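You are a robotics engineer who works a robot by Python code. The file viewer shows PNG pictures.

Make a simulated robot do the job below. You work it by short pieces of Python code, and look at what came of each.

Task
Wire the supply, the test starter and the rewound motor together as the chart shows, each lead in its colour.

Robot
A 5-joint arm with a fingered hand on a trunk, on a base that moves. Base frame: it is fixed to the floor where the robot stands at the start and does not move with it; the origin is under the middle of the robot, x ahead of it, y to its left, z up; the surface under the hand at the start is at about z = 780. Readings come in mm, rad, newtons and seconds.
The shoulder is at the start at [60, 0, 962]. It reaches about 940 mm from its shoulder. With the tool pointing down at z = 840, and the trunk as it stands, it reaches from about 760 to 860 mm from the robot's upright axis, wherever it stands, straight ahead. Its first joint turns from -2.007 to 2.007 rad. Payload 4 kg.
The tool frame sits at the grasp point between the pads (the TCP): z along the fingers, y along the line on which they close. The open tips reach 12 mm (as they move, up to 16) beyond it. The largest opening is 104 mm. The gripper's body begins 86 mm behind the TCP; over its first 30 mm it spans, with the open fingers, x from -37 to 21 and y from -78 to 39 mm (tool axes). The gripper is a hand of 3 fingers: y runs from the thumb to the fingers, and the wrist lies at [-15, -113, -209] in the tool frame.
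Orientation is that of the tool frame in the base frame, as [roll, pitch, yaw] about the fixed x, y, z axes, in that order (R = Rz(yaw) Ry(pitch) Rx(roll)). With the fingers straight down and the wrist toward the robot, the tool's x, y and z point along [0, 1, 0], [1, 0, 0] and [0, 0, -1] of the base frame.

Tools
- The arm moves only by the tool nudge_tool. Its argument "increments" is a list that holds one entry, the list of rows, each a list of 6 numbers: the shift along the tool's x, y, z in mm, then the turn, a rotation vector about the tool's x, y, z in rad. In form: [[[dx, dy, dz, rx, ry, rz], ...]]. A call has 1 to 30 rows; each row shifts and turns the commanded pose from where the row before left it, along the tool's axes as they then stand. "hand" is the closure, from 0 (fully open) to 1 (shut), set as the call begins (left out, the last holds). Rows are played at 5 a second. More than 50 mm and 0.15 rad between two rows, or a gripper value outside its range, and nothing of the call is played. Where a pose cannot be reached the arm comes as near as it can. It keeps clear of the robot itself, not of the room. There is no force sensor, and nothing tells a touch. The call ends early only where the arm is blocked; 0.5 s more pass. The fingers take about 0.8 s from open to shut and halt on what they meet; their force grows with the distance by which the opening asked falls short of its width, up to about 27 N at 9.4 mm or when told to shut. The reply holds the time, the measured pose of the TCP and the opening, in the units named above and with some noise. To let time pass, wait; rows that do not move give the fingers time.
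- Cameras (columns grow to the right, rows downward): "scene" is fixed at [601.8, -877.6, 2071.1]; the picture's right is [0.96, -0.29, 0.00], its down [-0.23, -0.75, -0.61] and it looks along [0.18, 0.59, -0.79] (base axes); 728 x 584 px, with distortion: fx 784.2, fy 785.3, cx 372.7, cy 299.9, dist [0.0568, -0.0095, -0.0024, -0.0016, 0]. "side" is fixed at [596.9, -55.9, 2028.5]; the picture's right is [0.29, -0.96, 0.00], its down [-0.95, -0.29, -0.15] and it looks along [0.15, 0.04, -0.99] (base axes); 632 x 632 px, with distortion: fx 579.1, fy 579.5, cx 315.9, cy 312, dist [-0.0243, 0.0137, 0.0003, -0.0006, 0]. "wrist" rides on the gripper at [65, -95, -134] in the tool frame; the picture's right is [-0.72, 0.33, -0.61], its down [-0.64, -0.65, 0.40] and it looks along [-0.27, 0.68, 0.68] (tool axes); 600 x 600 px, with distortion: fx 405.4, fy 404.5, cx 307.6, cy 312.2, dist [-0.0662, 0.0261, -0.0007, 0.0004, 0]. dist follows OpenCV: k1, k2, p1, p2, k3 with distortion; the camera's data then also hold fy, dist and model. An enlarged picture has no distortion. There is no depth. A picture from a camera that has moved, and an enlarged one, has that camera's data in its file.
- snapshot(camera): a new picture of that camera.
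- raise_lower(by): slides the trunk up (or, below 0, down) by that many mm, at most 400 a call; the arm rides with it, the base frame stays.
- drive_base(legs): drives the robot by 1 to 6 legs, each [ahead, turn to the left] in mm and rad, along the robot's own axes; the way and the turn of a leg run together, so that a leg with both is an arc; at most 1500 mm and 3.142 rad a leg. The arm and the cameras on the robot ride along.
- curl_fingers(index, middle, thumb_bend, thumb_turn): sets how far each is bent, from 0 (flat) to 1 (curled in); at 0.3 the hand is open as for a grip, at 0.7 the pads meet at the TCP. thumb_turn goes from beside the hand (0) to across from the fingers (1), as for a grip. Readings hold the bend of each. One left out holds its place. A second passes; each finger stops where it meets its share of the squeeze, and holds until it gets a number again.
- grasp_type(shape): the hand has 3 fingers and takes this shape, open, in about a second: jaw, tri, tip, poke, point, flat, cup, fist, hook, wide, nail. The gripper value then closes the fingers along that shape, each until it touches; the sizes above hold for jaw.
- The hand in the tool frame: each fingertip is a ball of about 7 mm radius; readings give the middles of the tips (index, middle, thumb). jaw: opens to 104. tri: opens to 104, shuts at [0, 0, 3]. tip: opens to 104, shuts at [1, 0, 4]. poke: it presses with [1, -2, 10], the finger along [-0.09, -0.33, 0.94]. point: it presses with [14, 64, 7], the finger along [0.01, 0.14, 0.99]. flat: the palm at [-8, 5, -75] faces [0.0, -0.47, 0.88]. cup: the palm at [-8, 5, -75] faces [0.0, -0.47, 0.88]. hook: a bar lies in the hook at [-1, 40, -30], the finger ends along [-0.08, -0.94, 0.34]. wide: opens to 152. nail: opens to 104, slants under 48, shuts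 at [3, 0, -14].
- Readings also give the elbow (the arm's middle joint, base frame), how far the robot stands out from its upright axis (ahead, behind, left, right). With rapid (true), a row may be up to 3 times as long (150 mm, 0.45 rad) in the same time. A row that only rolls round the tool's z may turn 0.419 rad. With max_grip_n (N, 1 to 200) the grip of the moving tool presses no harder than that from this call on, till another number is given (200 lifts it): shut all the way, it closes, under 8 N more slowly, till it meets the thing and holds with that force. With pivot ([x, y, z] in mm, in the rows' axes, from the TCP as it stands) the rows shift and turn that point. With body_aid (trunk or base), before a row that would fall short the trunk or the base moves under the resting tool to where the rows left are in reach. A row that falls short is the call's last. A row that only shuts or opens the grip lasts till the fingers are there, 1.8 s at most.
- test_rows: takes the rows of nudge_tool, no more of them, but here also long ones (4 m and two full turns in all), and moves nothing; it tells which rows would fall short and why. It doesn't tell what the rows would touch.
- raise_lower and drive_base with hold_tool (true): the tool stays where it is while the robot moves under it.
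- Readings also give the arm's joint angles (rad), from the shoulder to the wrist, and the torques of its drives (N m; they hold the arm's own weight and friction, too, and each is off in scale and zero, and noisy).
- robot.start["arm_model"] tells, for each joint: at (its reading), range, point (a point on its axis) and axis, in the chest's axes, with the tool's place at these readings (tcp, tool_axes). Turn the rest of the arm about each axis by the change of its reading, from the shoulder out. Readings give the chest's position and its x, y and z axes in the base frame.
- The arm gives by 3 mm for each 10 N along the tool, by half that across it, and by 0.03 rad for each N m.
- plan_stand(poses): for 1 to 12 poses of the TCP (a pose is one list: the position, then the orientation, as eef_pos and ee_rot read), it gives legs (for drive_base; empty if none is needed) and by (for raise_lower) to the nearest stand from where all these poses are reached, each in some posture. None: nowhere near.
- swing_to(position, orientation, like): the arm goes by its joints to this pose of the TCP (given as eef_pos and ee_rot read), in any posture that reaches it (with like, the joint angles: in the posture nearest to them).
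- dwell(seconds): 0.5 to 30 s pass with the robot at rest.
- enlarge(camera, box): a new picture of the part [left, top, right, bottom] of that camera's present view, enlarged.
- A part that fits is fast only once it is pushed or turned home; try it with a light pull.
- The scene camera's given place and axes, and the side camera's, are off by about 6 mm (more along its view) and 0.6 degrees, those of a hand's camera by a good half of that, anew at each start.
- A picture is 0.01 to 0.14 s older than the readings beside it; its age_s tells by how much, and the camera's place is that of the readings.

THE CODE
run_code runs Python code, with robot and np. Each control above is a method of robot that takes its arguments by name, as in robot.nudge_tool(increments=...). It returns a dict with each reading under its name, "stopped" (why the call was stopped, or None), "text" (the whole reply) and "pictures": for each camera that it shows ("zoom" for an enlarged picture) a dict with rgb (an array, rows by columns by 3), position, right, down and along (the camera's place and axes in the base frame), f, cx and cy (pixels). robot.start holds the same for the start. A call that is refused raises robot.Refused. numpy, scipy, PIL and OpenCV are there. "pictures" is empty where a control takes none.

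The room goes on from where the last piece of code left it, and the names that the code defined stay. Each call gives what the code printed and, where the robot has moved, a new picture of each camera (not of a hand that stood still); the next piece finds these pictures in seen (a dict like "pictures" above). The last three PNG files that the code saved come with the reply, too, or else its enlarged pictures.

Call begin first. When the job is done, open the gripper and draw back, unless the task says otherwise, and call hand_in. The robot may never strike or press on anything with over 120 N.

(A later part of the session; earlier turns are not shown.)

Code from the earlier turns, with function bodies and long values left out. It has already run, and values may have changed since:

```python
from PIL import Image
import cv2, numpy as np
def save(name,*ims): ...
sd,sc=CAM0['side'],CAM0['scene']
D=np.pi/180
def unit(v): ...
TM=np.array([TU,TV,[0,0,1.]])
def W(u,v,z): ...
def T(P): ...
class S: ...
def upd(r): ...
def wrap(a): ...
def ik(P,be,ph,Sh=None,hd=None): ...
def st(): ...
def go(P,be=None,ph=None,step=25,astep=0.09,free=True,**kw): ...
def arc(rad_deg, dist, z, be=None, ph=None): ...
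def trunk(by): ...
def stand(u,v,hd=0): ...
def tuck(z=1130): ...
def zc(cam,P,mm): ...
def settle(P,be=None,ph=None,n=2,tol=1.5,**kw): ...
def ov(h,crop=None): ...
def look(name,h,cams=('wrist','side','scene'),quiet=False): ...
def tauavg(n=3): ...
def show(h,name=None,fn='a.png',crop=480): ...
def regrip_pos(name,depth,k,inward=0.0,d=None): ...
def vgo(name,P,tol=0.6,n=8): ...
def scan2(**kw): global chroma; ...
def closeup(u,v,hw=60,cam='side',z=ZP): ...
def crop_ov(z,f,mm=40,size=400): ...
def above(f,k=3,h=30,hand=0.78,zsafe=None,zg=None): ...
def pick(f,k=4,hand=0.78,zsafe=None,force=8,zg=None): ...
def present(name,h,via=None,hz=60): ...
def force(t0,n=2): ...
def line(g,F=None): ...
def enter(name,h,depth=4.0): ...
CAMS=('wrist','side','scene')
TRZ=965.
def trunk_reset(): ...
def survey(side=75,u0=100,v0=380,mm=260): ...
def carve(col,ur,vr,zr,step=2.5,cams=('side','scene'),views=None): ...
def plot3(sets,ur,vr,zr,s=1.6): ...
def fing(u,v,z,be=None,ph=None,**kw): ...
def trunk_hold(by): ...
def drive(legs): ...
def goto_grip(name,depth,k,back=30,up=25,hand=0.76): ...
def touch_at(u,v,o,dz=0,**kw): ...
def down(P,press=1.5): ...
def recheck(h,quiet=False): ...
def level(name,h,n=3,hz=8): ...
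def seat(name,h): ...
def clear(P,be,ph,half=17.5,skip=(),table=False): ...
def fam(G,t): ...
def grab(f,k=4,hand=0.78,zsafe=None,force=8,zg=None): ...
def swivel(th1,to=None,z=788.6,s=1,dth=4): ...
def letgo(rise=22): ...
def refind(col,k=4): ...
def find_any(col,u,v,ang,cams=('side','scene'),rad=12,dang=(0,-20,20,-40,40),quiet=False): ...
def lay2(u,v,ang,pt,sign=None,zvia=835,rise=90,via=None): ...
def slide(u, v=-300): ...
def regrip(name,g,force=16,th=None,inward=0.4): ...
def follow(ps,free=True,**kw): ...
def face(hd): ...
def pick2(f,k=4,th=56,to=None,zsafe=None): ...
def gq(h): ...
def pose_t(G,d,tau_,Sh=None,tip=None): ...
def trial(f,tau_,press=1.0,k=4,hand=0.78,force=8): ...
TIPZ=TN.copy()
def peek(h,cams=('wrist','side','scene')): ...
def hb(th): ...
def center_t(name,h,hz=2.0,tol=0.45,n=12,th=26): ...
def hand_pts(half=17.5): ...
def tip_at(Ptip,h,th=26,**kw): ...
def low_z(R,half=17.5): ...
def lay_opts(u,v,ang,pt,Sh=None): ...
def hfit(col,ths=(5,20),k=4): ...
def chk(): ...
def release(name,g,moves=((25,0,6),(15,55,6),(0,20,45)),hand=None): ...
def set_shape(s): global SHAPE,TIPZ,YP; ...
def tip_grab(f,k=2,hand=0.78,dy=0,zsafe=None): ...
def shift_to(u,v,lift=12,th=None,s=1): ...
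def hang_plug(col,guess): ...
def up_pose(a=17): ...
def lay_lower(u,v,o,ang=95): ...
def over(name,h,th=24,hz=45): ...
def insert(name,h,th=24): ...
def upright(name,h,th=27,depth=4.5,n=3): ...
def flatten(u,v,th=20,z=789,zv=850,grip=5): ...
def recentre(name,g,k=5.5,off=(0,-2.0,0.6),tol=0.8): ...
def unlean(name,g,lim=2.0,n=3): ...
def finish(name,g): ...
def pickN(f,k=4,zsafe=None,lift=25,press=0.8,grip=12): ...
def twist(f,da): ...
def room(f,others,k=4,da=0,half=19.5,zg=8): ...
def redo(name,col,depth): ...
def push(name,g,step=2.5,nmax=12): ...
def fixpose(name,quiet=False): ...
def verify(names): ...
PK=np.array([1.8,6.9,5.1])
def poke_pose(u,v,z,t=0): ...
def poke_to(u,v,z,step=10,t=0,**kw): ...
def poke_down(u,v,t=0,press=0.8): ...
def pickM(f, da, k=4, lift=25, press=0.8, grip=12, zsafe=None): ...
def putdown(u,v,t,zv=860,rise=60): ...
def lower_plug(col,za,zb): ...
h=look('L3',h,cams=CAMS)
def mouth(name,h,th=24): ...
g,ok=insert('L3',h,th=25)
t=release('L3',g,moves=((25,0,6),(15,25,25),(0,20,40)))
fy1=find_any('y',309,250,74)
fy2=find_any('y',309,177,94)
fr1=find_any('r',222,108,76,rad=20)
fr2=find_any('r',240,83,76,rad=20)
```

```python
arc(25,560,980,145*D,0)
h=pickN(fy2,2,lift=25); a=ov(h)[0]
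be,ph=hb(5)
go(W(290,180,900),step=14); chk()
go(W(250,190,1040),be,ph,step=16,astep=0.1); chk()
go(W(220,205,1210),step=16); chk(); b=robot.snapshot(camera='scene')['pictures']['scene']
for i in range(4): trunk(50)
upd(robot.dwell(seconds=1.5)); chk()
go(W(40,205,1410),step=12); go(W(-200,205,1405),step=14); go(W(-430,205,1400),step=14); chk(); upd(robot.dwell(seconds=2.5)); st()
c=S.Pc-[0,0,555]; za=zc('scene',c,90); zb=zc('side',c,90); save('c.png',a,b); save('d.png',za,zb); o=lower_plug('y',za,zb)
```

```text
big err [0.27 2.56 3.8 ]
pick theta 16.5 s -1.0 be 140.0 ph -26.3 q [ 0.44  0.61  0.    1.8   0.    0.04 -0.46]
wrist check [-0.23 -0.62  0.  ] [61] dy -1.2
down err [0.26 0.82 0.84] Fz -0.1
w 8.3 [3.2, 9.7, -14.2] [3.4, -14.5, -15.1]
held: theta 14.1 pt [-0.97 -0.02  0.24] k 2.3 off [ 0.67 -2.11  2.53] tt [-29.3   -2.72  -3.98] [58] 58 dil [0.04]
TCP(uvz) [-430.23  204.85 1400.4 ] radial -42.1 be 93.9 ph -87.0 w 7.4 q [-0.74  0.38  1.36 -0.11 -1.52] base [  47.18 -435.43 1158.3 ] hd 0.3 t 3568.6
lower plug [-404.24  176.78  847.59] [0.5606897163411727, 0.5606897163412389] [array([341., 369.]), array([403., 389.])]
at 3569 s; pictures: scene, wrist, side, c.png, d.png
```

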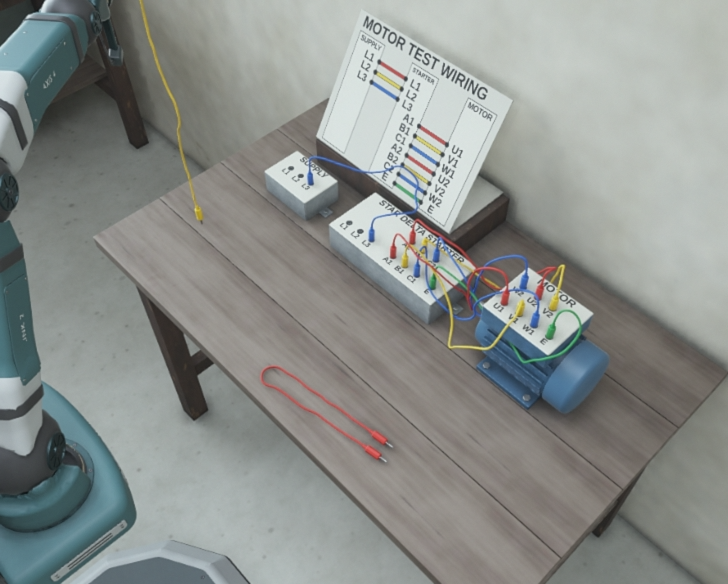

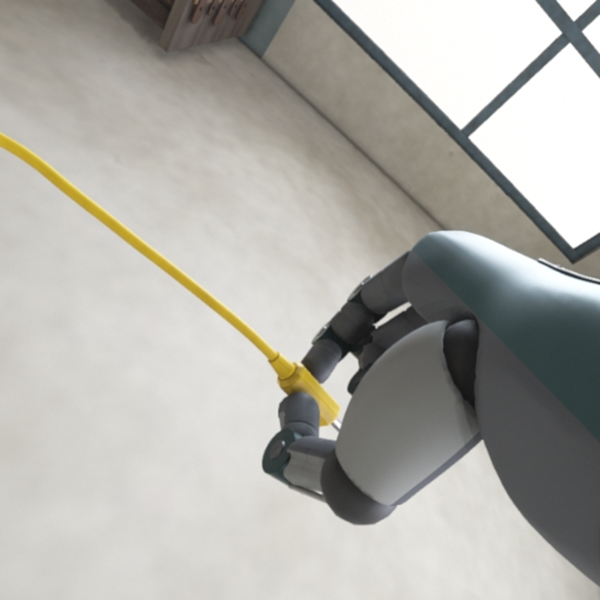

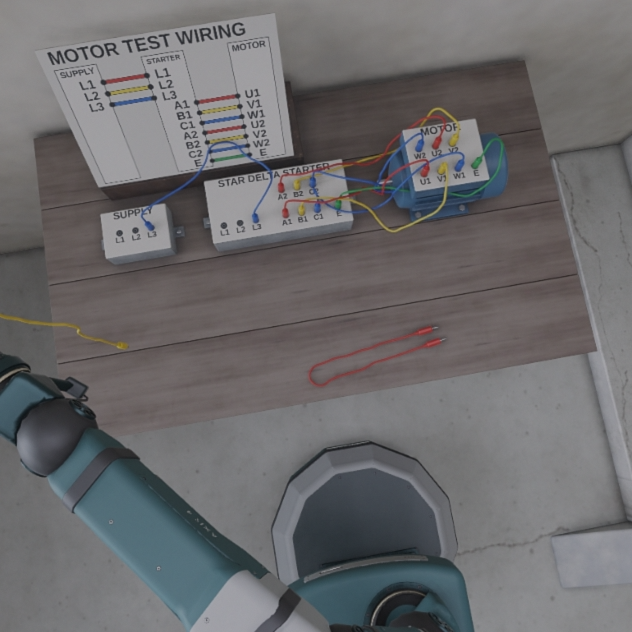

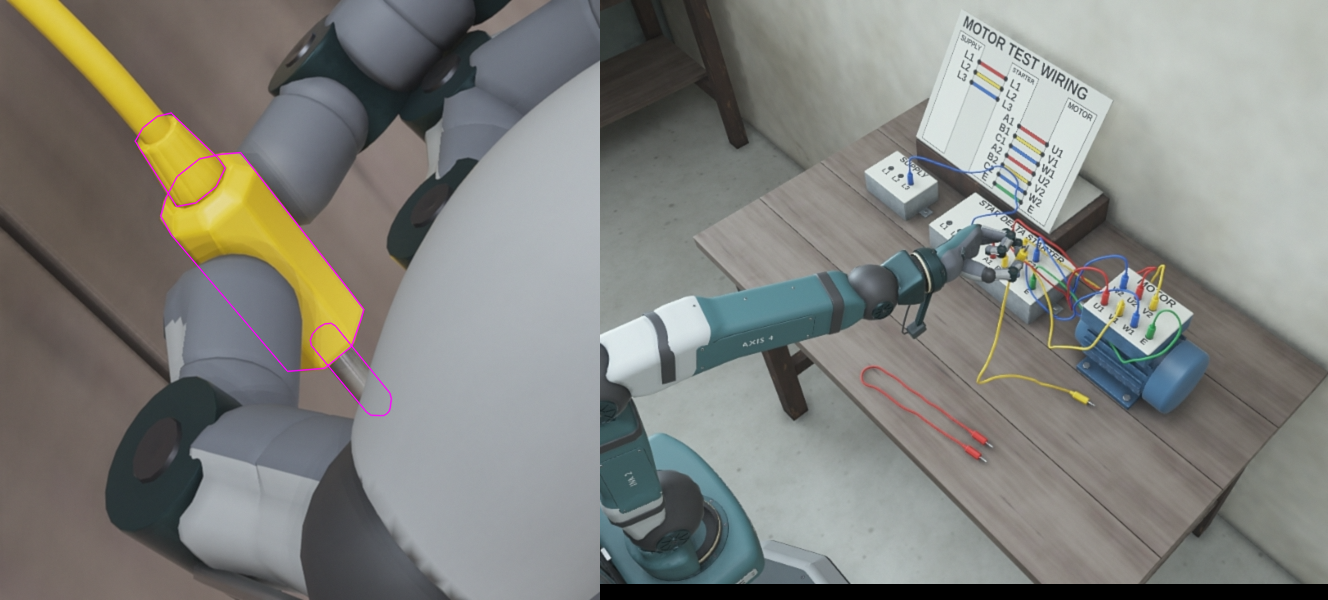

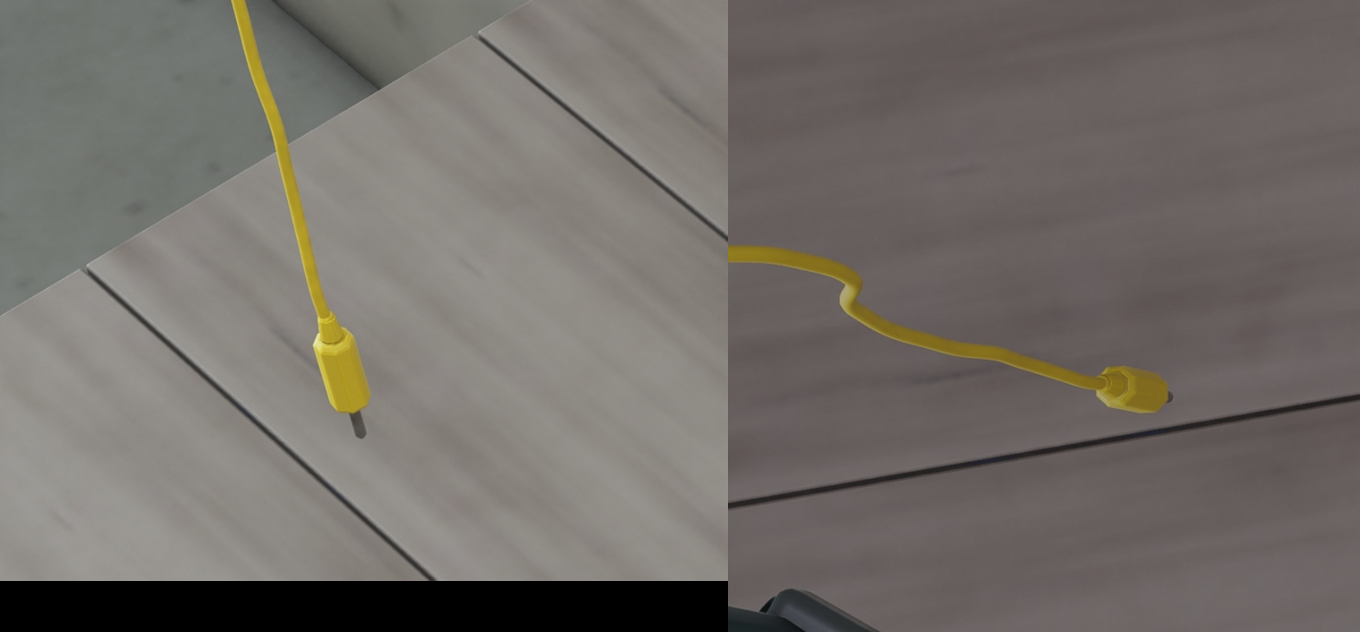

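```python
lay_lower(-440,190,o,ang=90); chk()
go(W(-230,205,1190),step=14); trunk(-65); go(W(-170,210,1120),step=14); trunk(-65); go(W(-110,220,1050),step=14); trunk(TRZ-S.C[2])
putdown(10,235,5)
go(S.Pc+[0,0,130]); tuck(); stand(-512,-450,0); arc(35,480,1130,135*D,0)
save('b.png',closeup(-230,200,300))
```

```text
putdown ('starter', 58.1, 4)
TCP(uvz) [-530.83  118.55 1133.2 ] radial 0.5 be 134.9 ph 0.0 w 25.4 q [ 0.03 -0.1   1.73  0.72  0.  ] base [-518.34 -442.6   965.7 ] hd -1.2 t 3616.8
at 3619 s; pictures: scene, wrist, side, b.png
```

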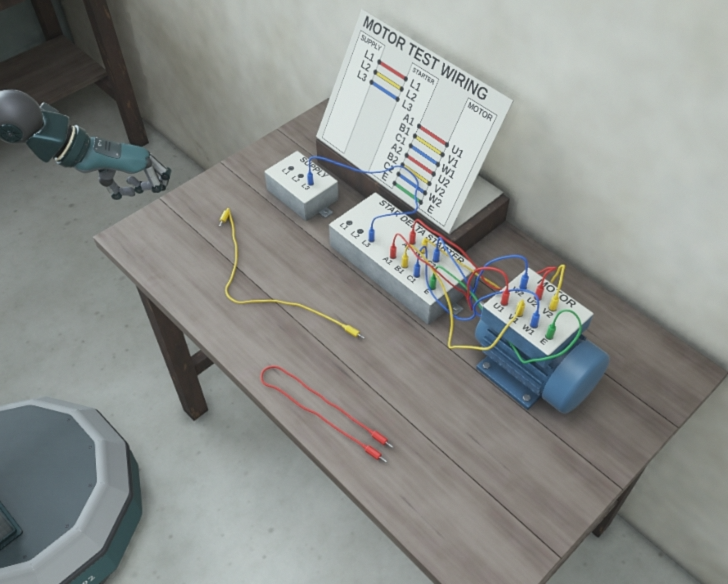

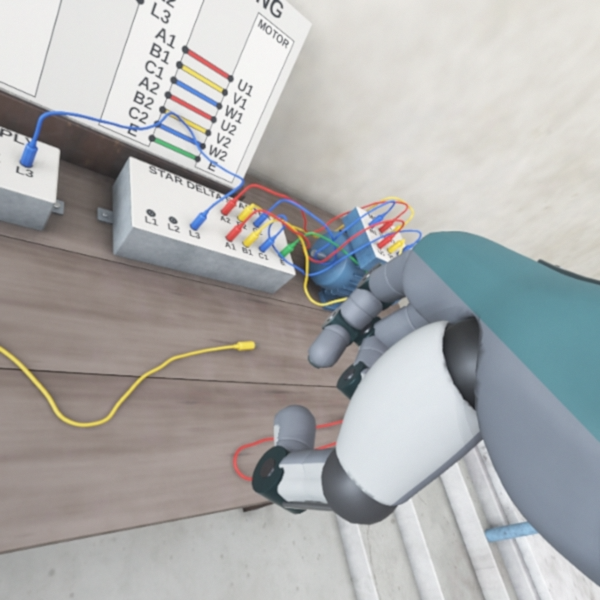

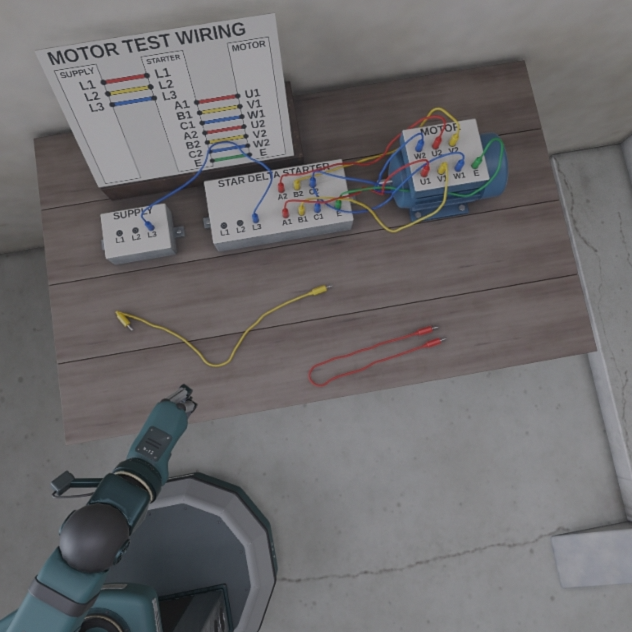

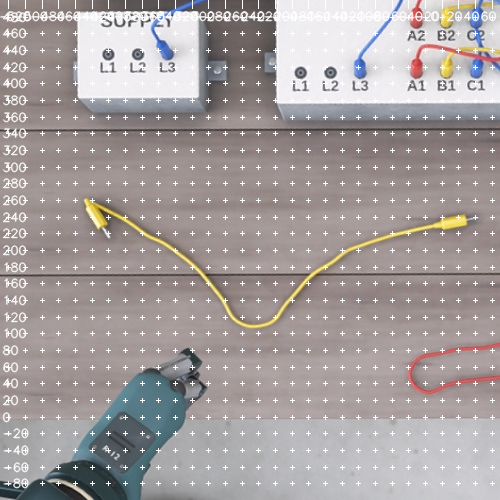

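```python
f=find_any('y',-412,242,150,cams=('side','scene'),rad=12)
save('c.png',closeup(-400,235,70),*ov(f,480))
upd(robot.grasp_type(shape='poke'))
```

```text
y C [-414.59  240.9   786.5 ] ang 148.0 [63, 31] 86 med 0.07
at 3621 s; pictures: scene, wrist, side, c.png
```

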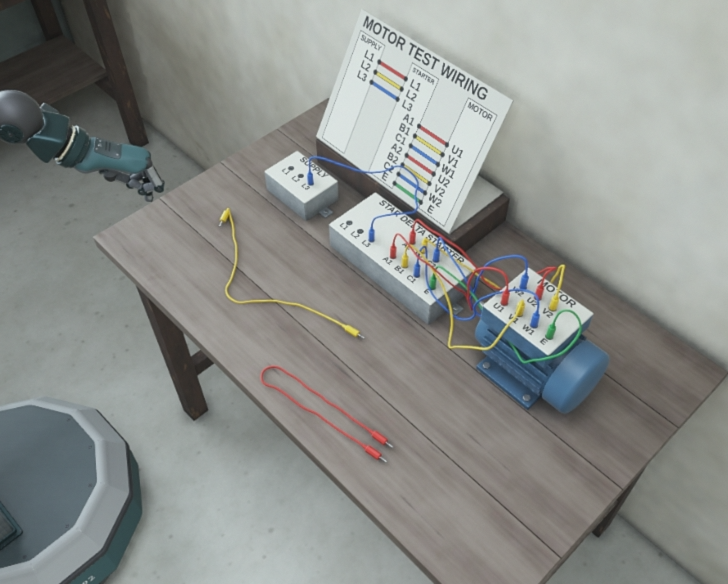

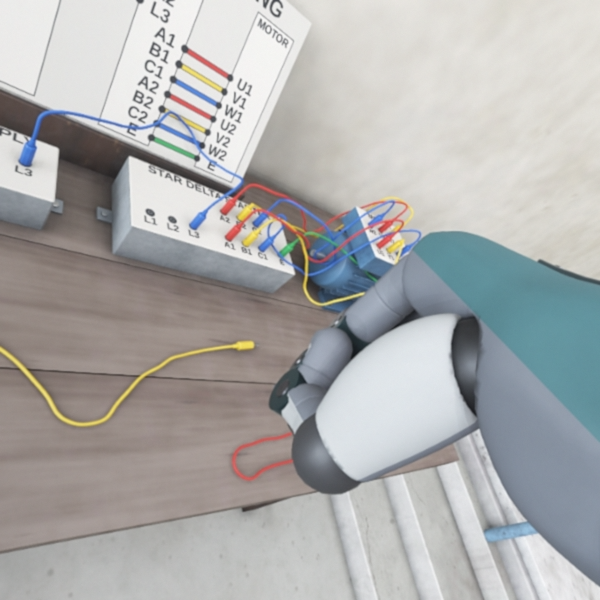

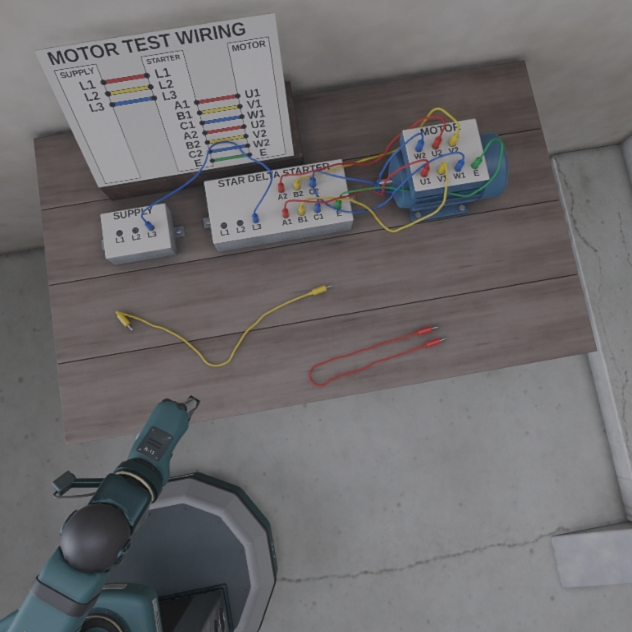

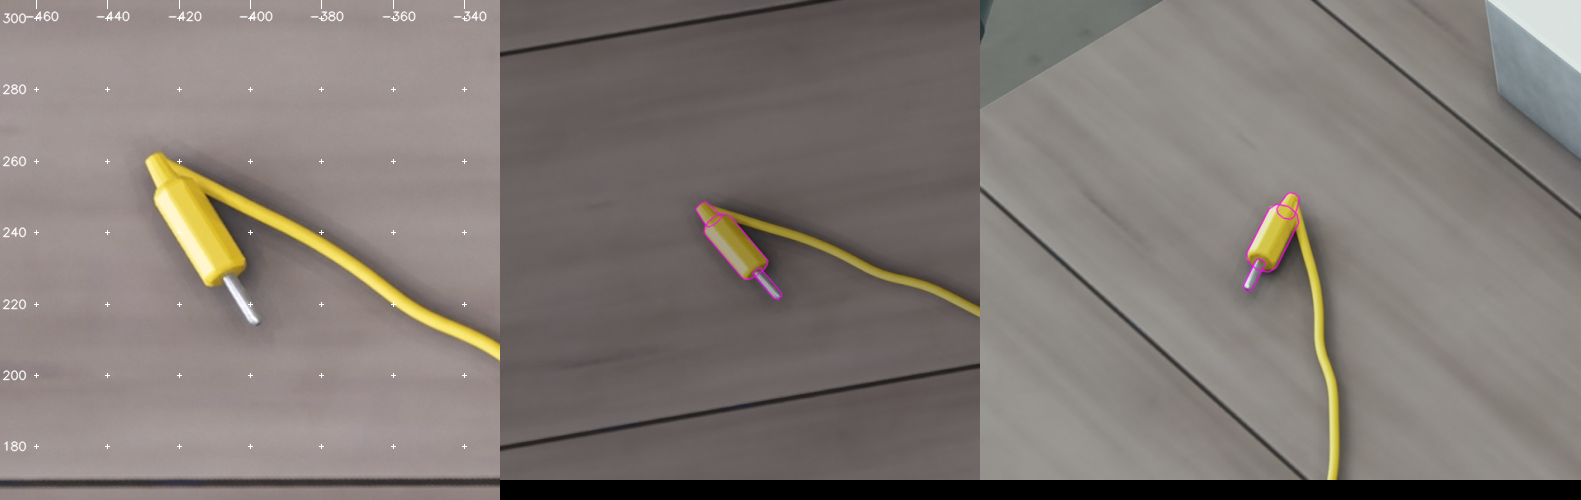

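```python
import inspect
st()
```

```text
TCP(uvz) [-243.76    8.76 1132.8 ] radial 37.0 be 135.4 ph -0.0 w 0.4 q [ 0.66 -0.16  1.79  0.73  0.  ] base [-518.34 -442.6   965.7 ] hd -1.1 t 3620.8
at 3621 s; pictures: none, as the robot has not moved
```

```python
a=closeup(-390,230,90,'side'); b=closeup(-390,230,90,'scene')
save([a,b],'b.png')
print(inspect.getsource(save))
sn=robot.snapshot(camera='side')['pictures']['side']; sc=robot.snapshot(camera='scene')['pictures']['scene']
from PIL import Image
Image.fromarray(sn['rgb'].astype(np.uint8)).save('c.png'); Image.fromarray(sc['rgb'].astype(np.uint8)).save('d.png')
print(PK)
```

```text
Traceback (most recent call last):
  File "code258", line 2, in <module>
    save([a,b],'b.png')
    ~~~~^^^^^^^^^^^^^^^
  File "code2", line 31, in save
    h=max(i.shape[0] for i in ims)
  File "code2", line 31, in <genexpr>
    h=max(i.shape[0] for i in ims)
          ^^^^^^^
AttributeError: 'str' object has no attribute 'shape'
at 3621 s; pictures: 5502_zoom.png, 5503_zoom.png
```

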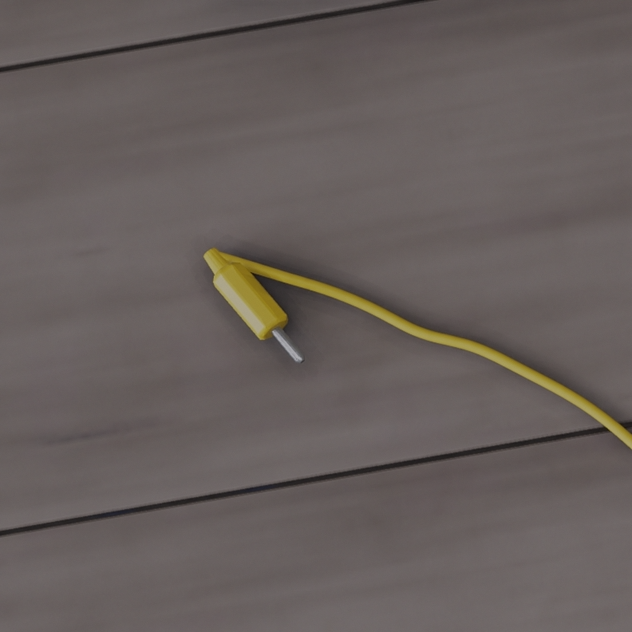

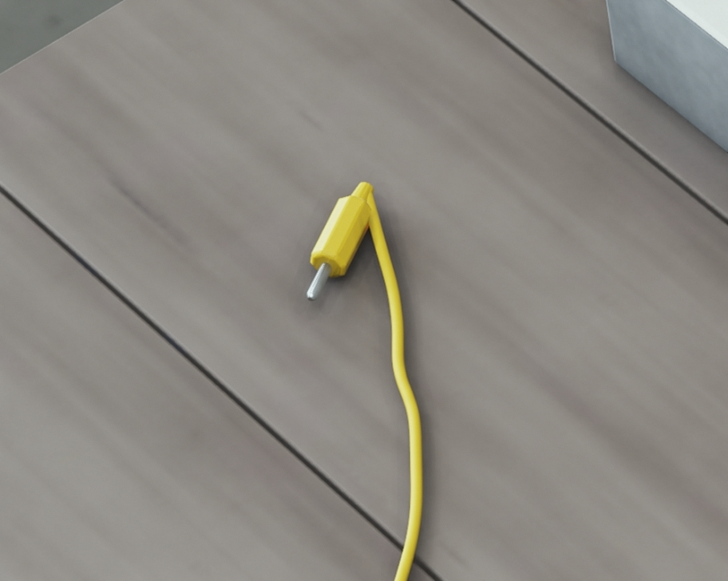

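```python
from PIL import Image
sn=robot.snapshot(camera='side')['pictures']['side']; sc=robot.snapshot(camera='scene')['pictures']['scene']
Image.fromarray(sn['rgb'].astype(np.uint8)).save('c.png'); Image.fromarray(sc['rgb'].astype(np.uint8)).save('d.png')
print(PK)
```

```text
[1.8 6.9 5.1]
at 3621 s; pictures: c.png, d.png
```

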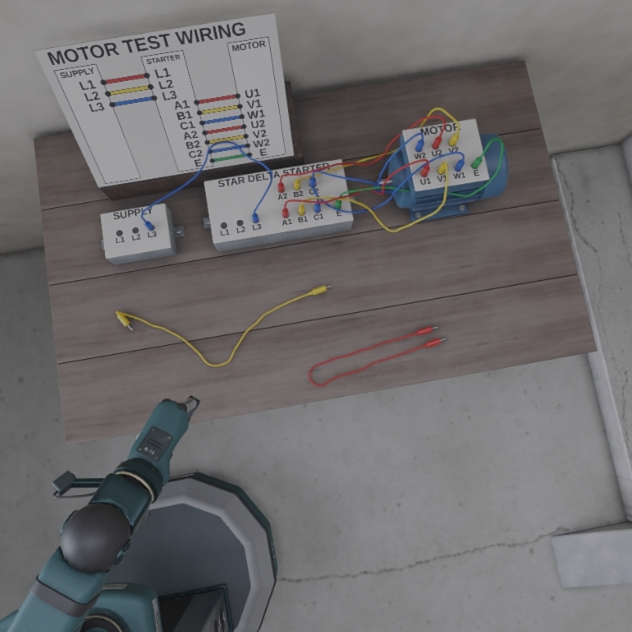

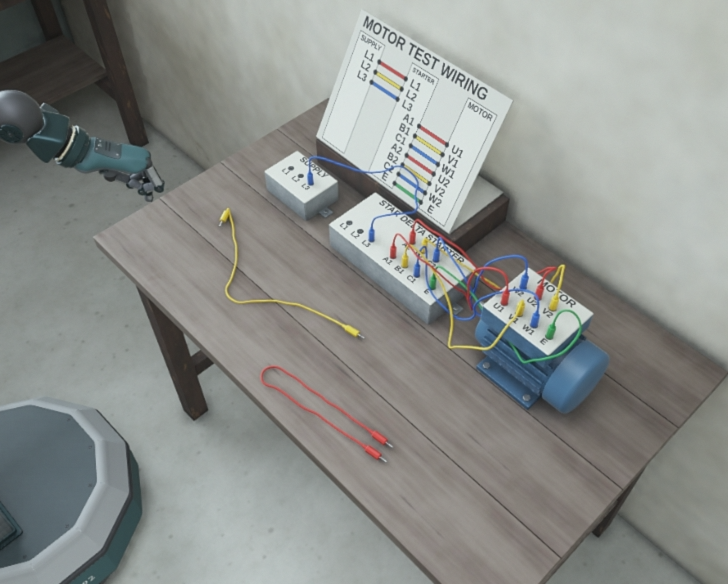

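```python
f=find_any('y',-414.6,240.9,148)
P,be,ph=poke_pose(-388,221,900)
print(be/D,ph/D,ik(P,be,ph))
d=T(P)-T(S.S); print(d, np.degrees(np.arctan2(d[0],d[1])), np.hypot(*d[:2]))
arc(np.degrees(np.arctan2(d[0],d[1])),560,1000,160*D,0)
poke_to(-388,221,880,step=30)
poke_to(-388,221,830,step=25); settle(poke_pose(-388,221,803)[0]); z=zc('wrist',W(-395,225,785),60); save('b.png',z); st()
```

```text
y C [-414.58  240.9   786.5 ] ang 148.0 [64, 30] 88 med 0.06
143.0164687821169 -0.015306515228217219 [ 0.26  0.41  0.    1.68  0.    0.4  -0.  ]
[131.62 596.47 -57.7 ] 12.443973397087955 610.8244496125801
TCP(uvz) [-388.48  213.52  808.3 ] radial 13.8 be 143.2 ph 0.1 w 0.4 q [0.26 0.56 1.76 0.18 0.  ] base [-518.34 -442.6   965.7 ] hd -1.1 t 3627.6
at 3628 s; pictures: scene, wrist, side, b.png
```

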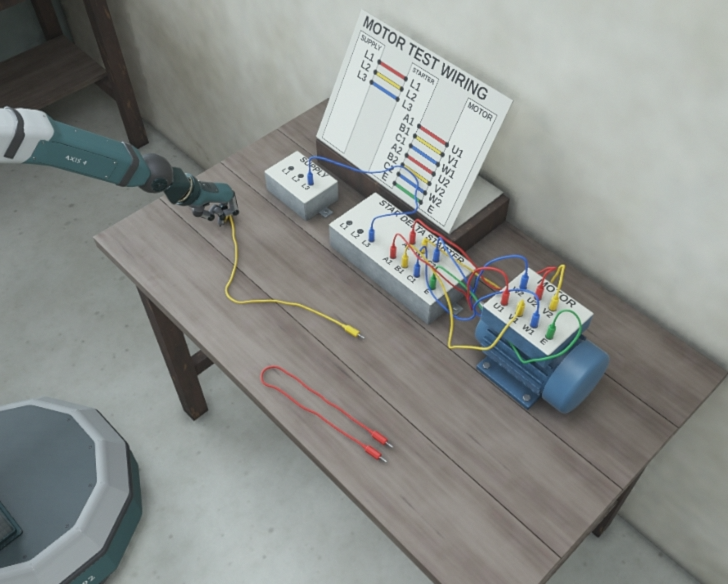

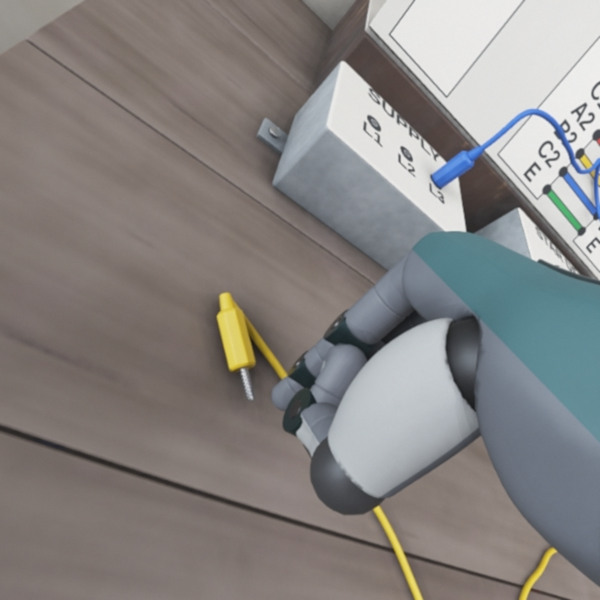

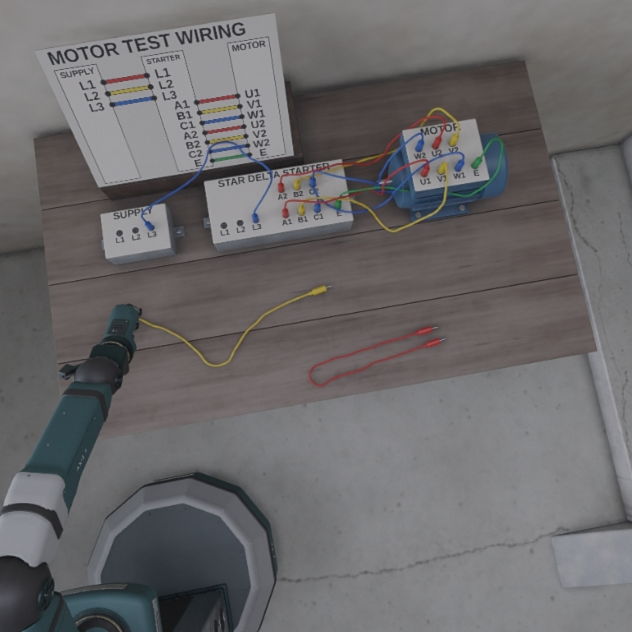

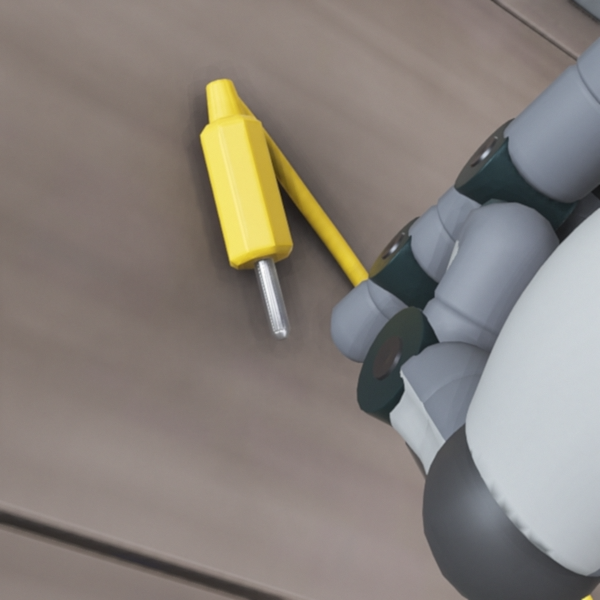

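```python
def d2(a): return np.array([np.sin(a*D),np.cos(a*D)])
def spin(f,dang,al=22,piv=-14,z=787.8,sg=1):
    c=T(f['C'])[:2]; a=f['ang']; pv=c+piv*d2(a)
    for t in np.linspace(0,dang,int(abs(dang)/8)+1):
        p=pv+(al-piv)*d2(a+t)+9.5*d2(a+t-90*sg)
        poke_to(p[0],p[1],z,step=5,free=False)
    return pv+(-piv)*d2(a+dang),a+dang
poke_to(-388,221,792,step=4); poke_to(-388,221,787.8,step=2,free=False); print(S.err)
c,a=spin(f,40)
print(S.err)
f=find_any('y',c[0],c[1],a,cams=('wrist',)); save('c.png',f['views'][0])
```

```text
[-2.95 -0.84  0.9 ]
[-0.31  0.39  0.8 ]
y C [-424.98  239.95  786.5 ] ang -174.5 [55] 55 med 0.03
at 3634 s; pictures: scene, wrist, side, c.png
```

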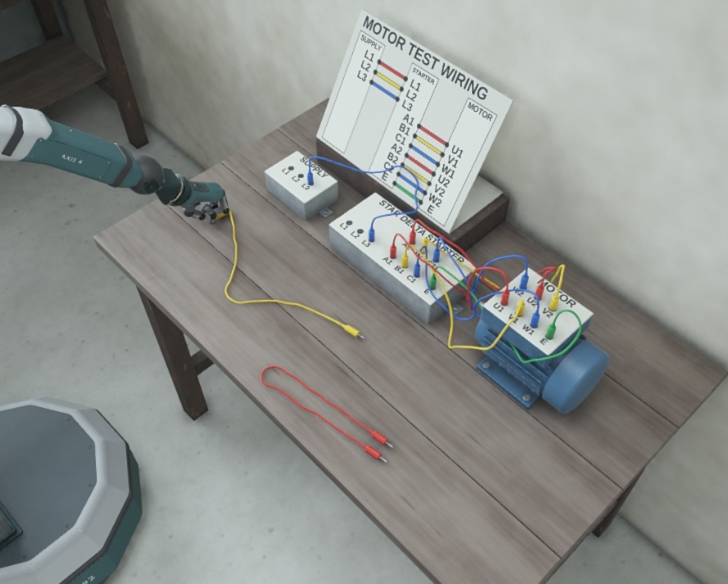

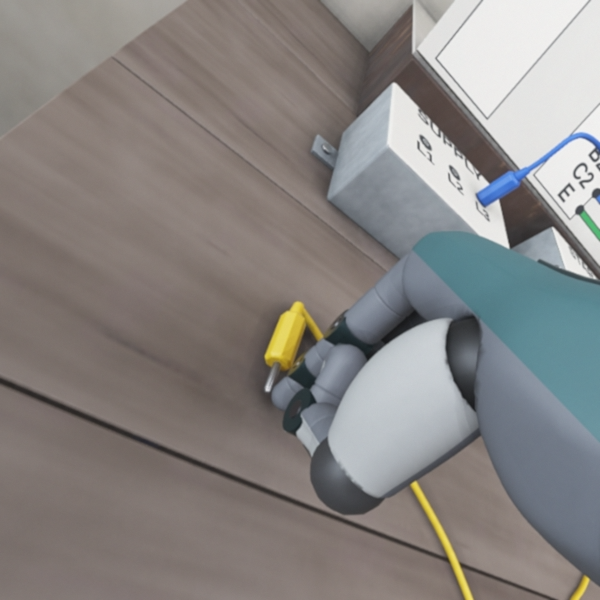

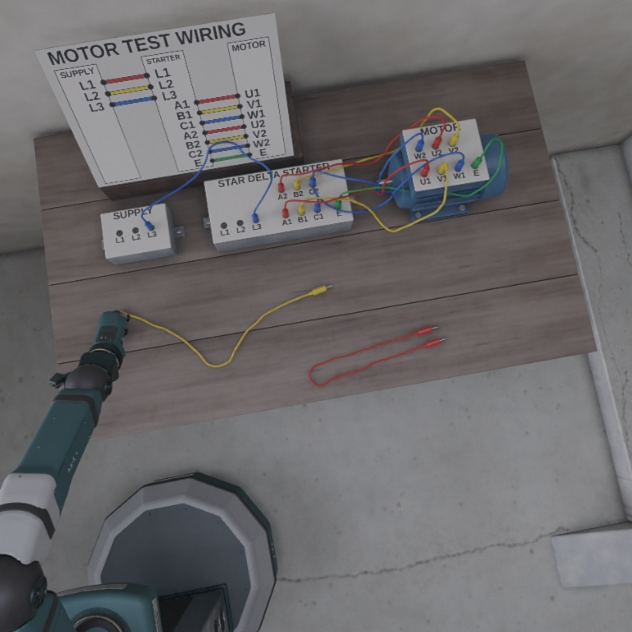

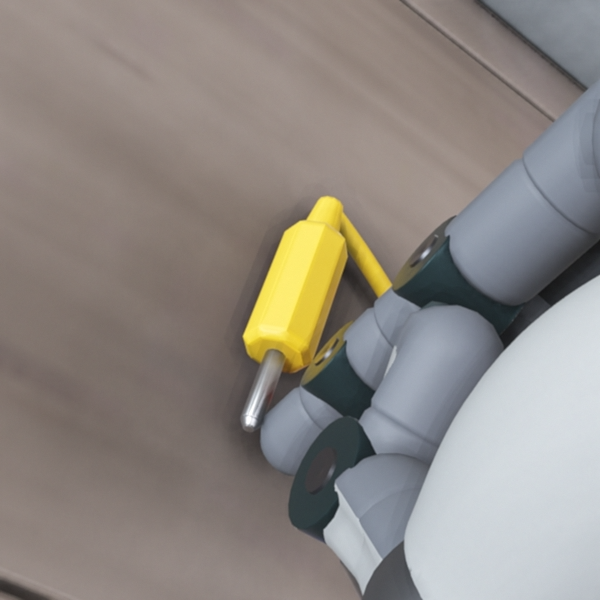

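```python
c,a=spin(f,42); print(S.err)
f=find_any('y',c[0],c[1],a,cams=('wrist',)); v1=f['views'][0]
c,a=spin(f,38); print(S.err)
f=find_any('y',c[0],c[1],a,cams=('wrist',)); save('d.png',v1,f['views'][0])
```

```text
[-0.54 -0.89  0.6 ]
y C [-436.67  241.71  786.5 ] ang -143.2 [21] 21 med 0.01
[-0.99 -0.87 -0.4 ]
not found
at 3642 s; pictures: scene, wrist, side, d.png
```

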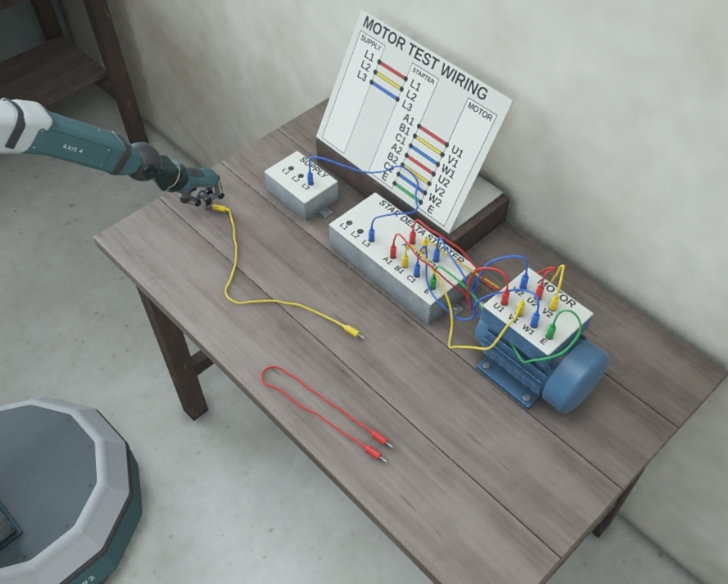

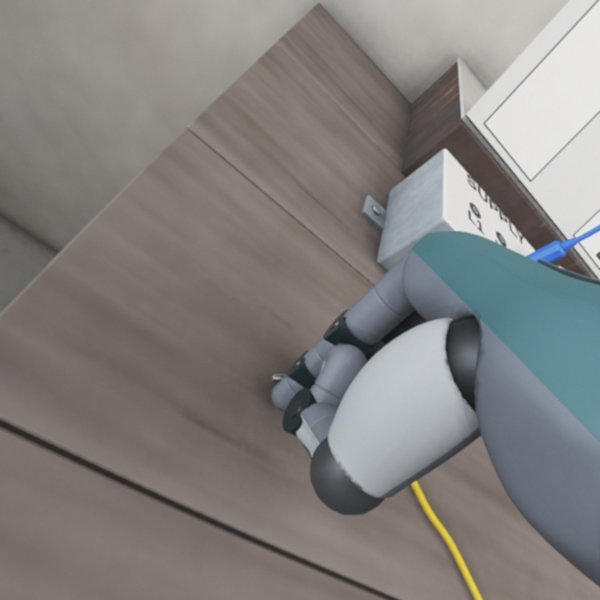

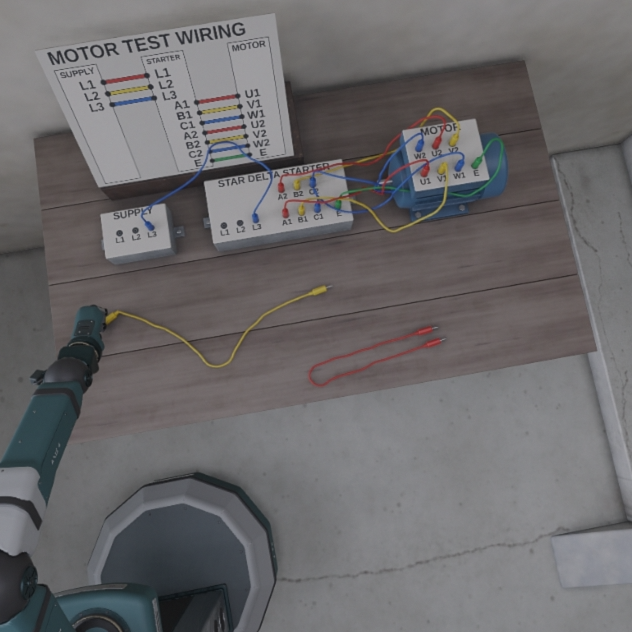

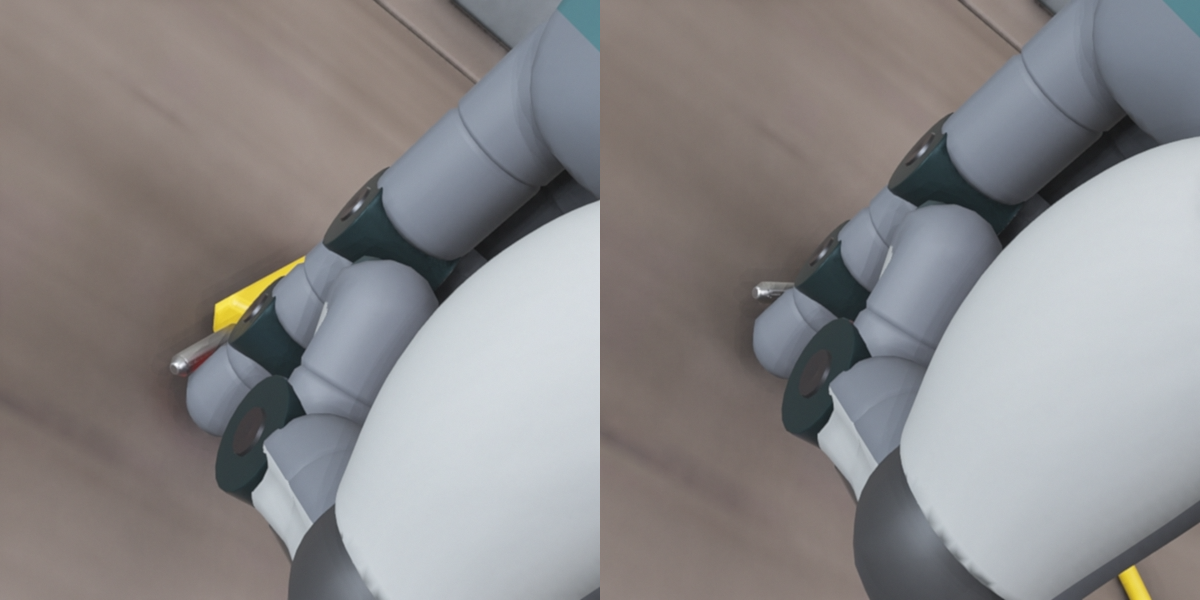

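```python
f=find_any('y',c[0],c[1],a,cams=('scene',))
if 'C' in f:
    da=wrap((-82-f['ang'])*D)/D; print(da)
    c,a=spin(f,da)
p=T(S.Pc); go(W(p[0],p[1]-8,p[2]),step=4); go(W(p[0]-5,p[1]-15,p[2]+30),step=10); go(W(p[0]-20,p[1]-70,930),150*D,0)
f=find_any('y',c[0],c[1],a); save('b.png',*f['views'])
```

```text
y C [-442.77  248.65  786.5 ] ang -120.1 [79] 78 med 0.05
38.1330186481076
y C [-447.1  256.1  786.5] ang -94.9 [84, 73] 155 med 0.03
at 3649 s; pictures: scene, wrist, side, b.png
```

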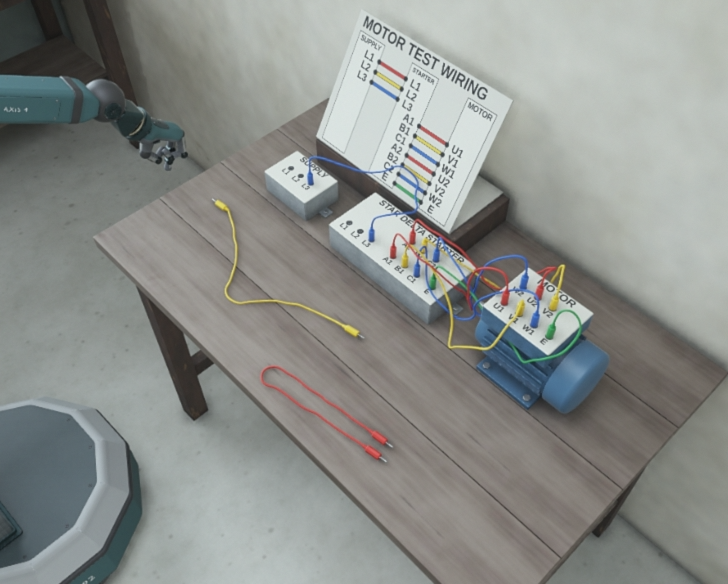

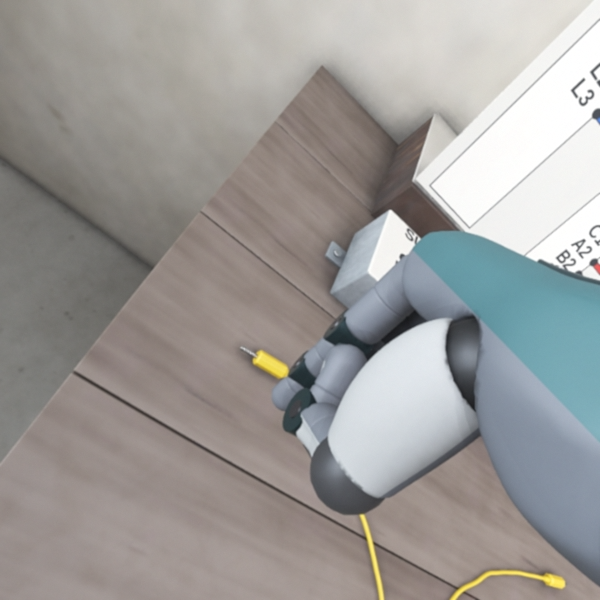

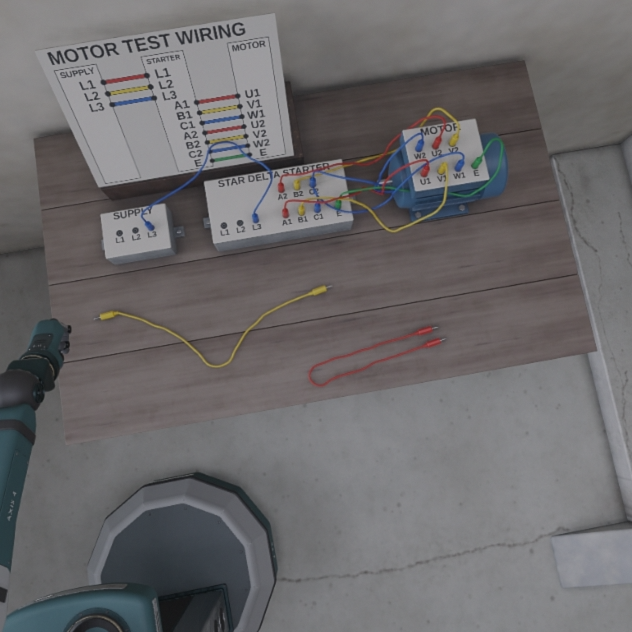

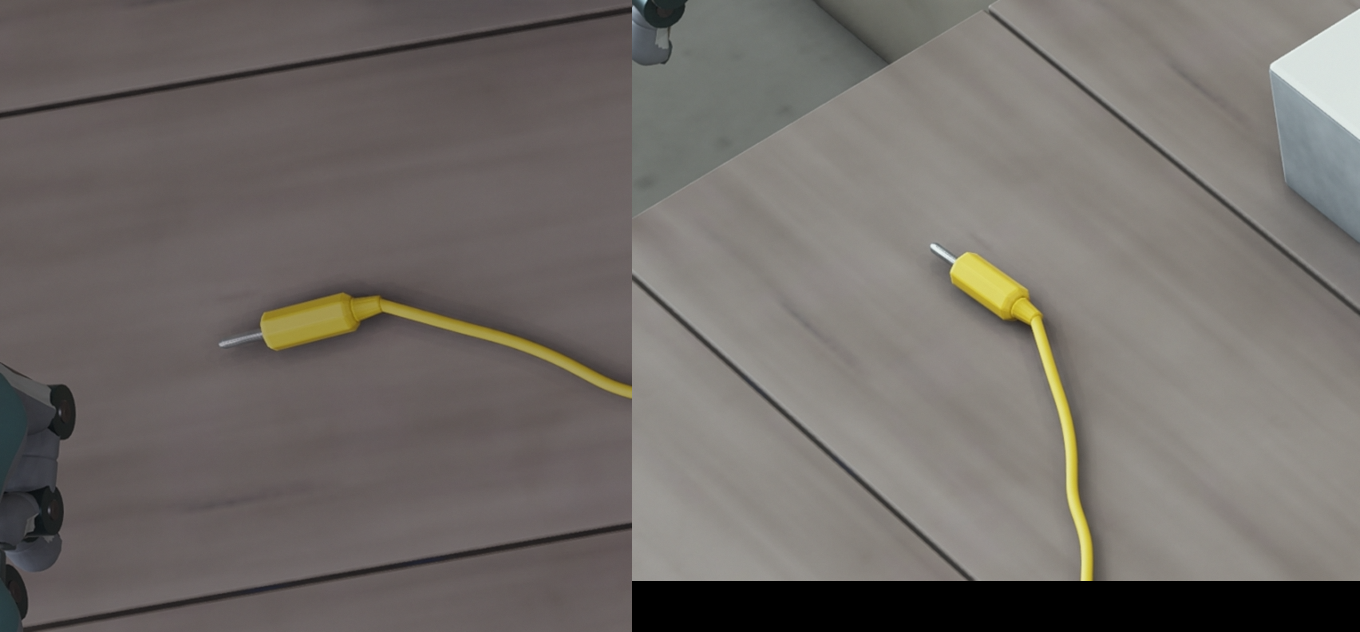

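```python
set_shape('nail')
print(room(f,[]))
print(TRZ); st()
```

```text
('theta -9 s 1', [], 'table 1.4', True)
965.0
TCP(uvz) [-487.82  173.59  930.2 ] radial 4.7 be 150.0 ph -0.0 w 24.0 q [ 0.1   0.3   1.74  0.57 -0.  ] base [-518.29 -442.51  965.7 ] hd -1.1 t 3653.0
at 3653 s; pictures: scene, wrist, side
```

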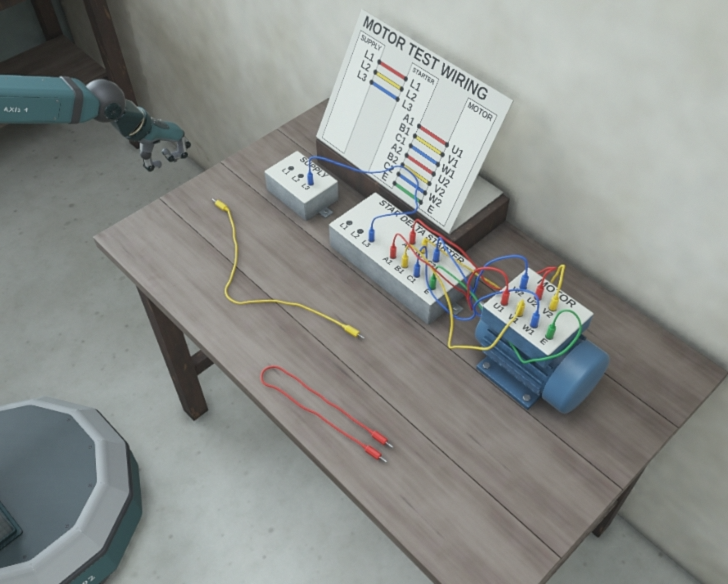

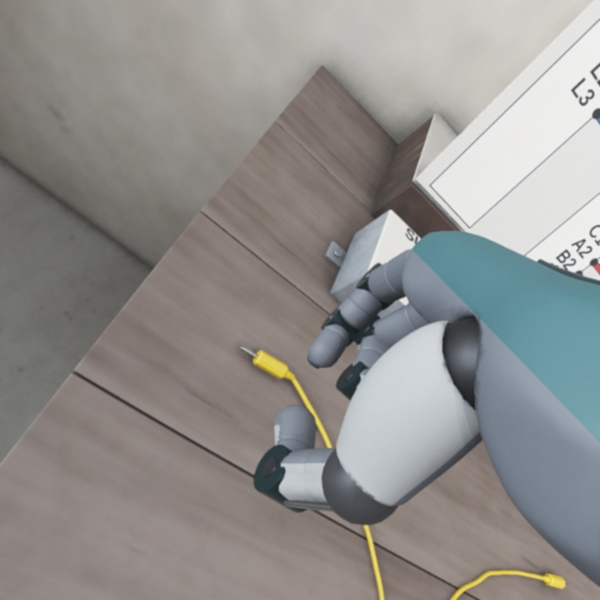

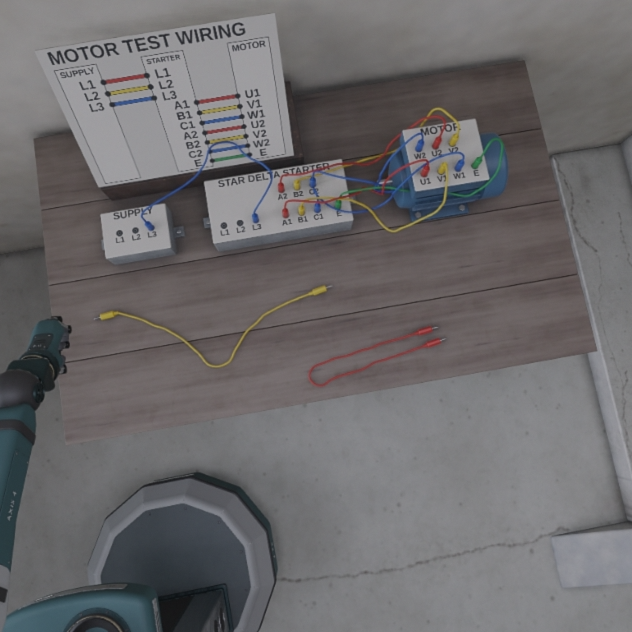

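```python
print(room(f,[],da=12))
h=pickM(f,12,4,lift=25)
save('c.png',h['pre'],zc('wrist',S.P+S.R@TIPZ,40)); print({k:v for k,v in h.items() if k in('pt','k','inl')}); st()
```

```text
('theta -1 s 1', [], 'table 1.4', True)
pick theta -0.7 s 1.0 be 143.0 ph -1.2 q [ 0.16  0.7   0.    1.63  0.    0.17 -0.02]
[('supply', 50.2, 4), ('sL3', 143.6, 4), ('chartbase', 185.4, 4)]
wrist check [1.1  0.12 0.  ] [55] dy 0.4
down err [-0.93  0.45 -0.53] Fz 3.3
w 6.0 [3.8, 8.1, -14.3] [1.8, -13.9, -14.8]
held: theta 1.5 pt [ 0.99 -0.12  0.03] k 4.9 off [-0.31 -1.99  2.63] tt [ 37.61  -6.2  -11.02] [55] 54 dil [-0.03]
{'inl': 54, 'pt': array([ 0.99, -0.12,  0.03]), 'k': np.float64(4.8726150505666865)}
TCP(uvz) [-440.35  255.73  797.9 ] radial 8.3 be 143.0 ph -1.4 w 6.0 q [ 0.17  0.66  1.62  0.21 -0.02] base [-518.29 -442.51  965.7 ] hd -1.1 t 3663.1
at 3663 s; pictures: scene, wrist, side, c.png
```

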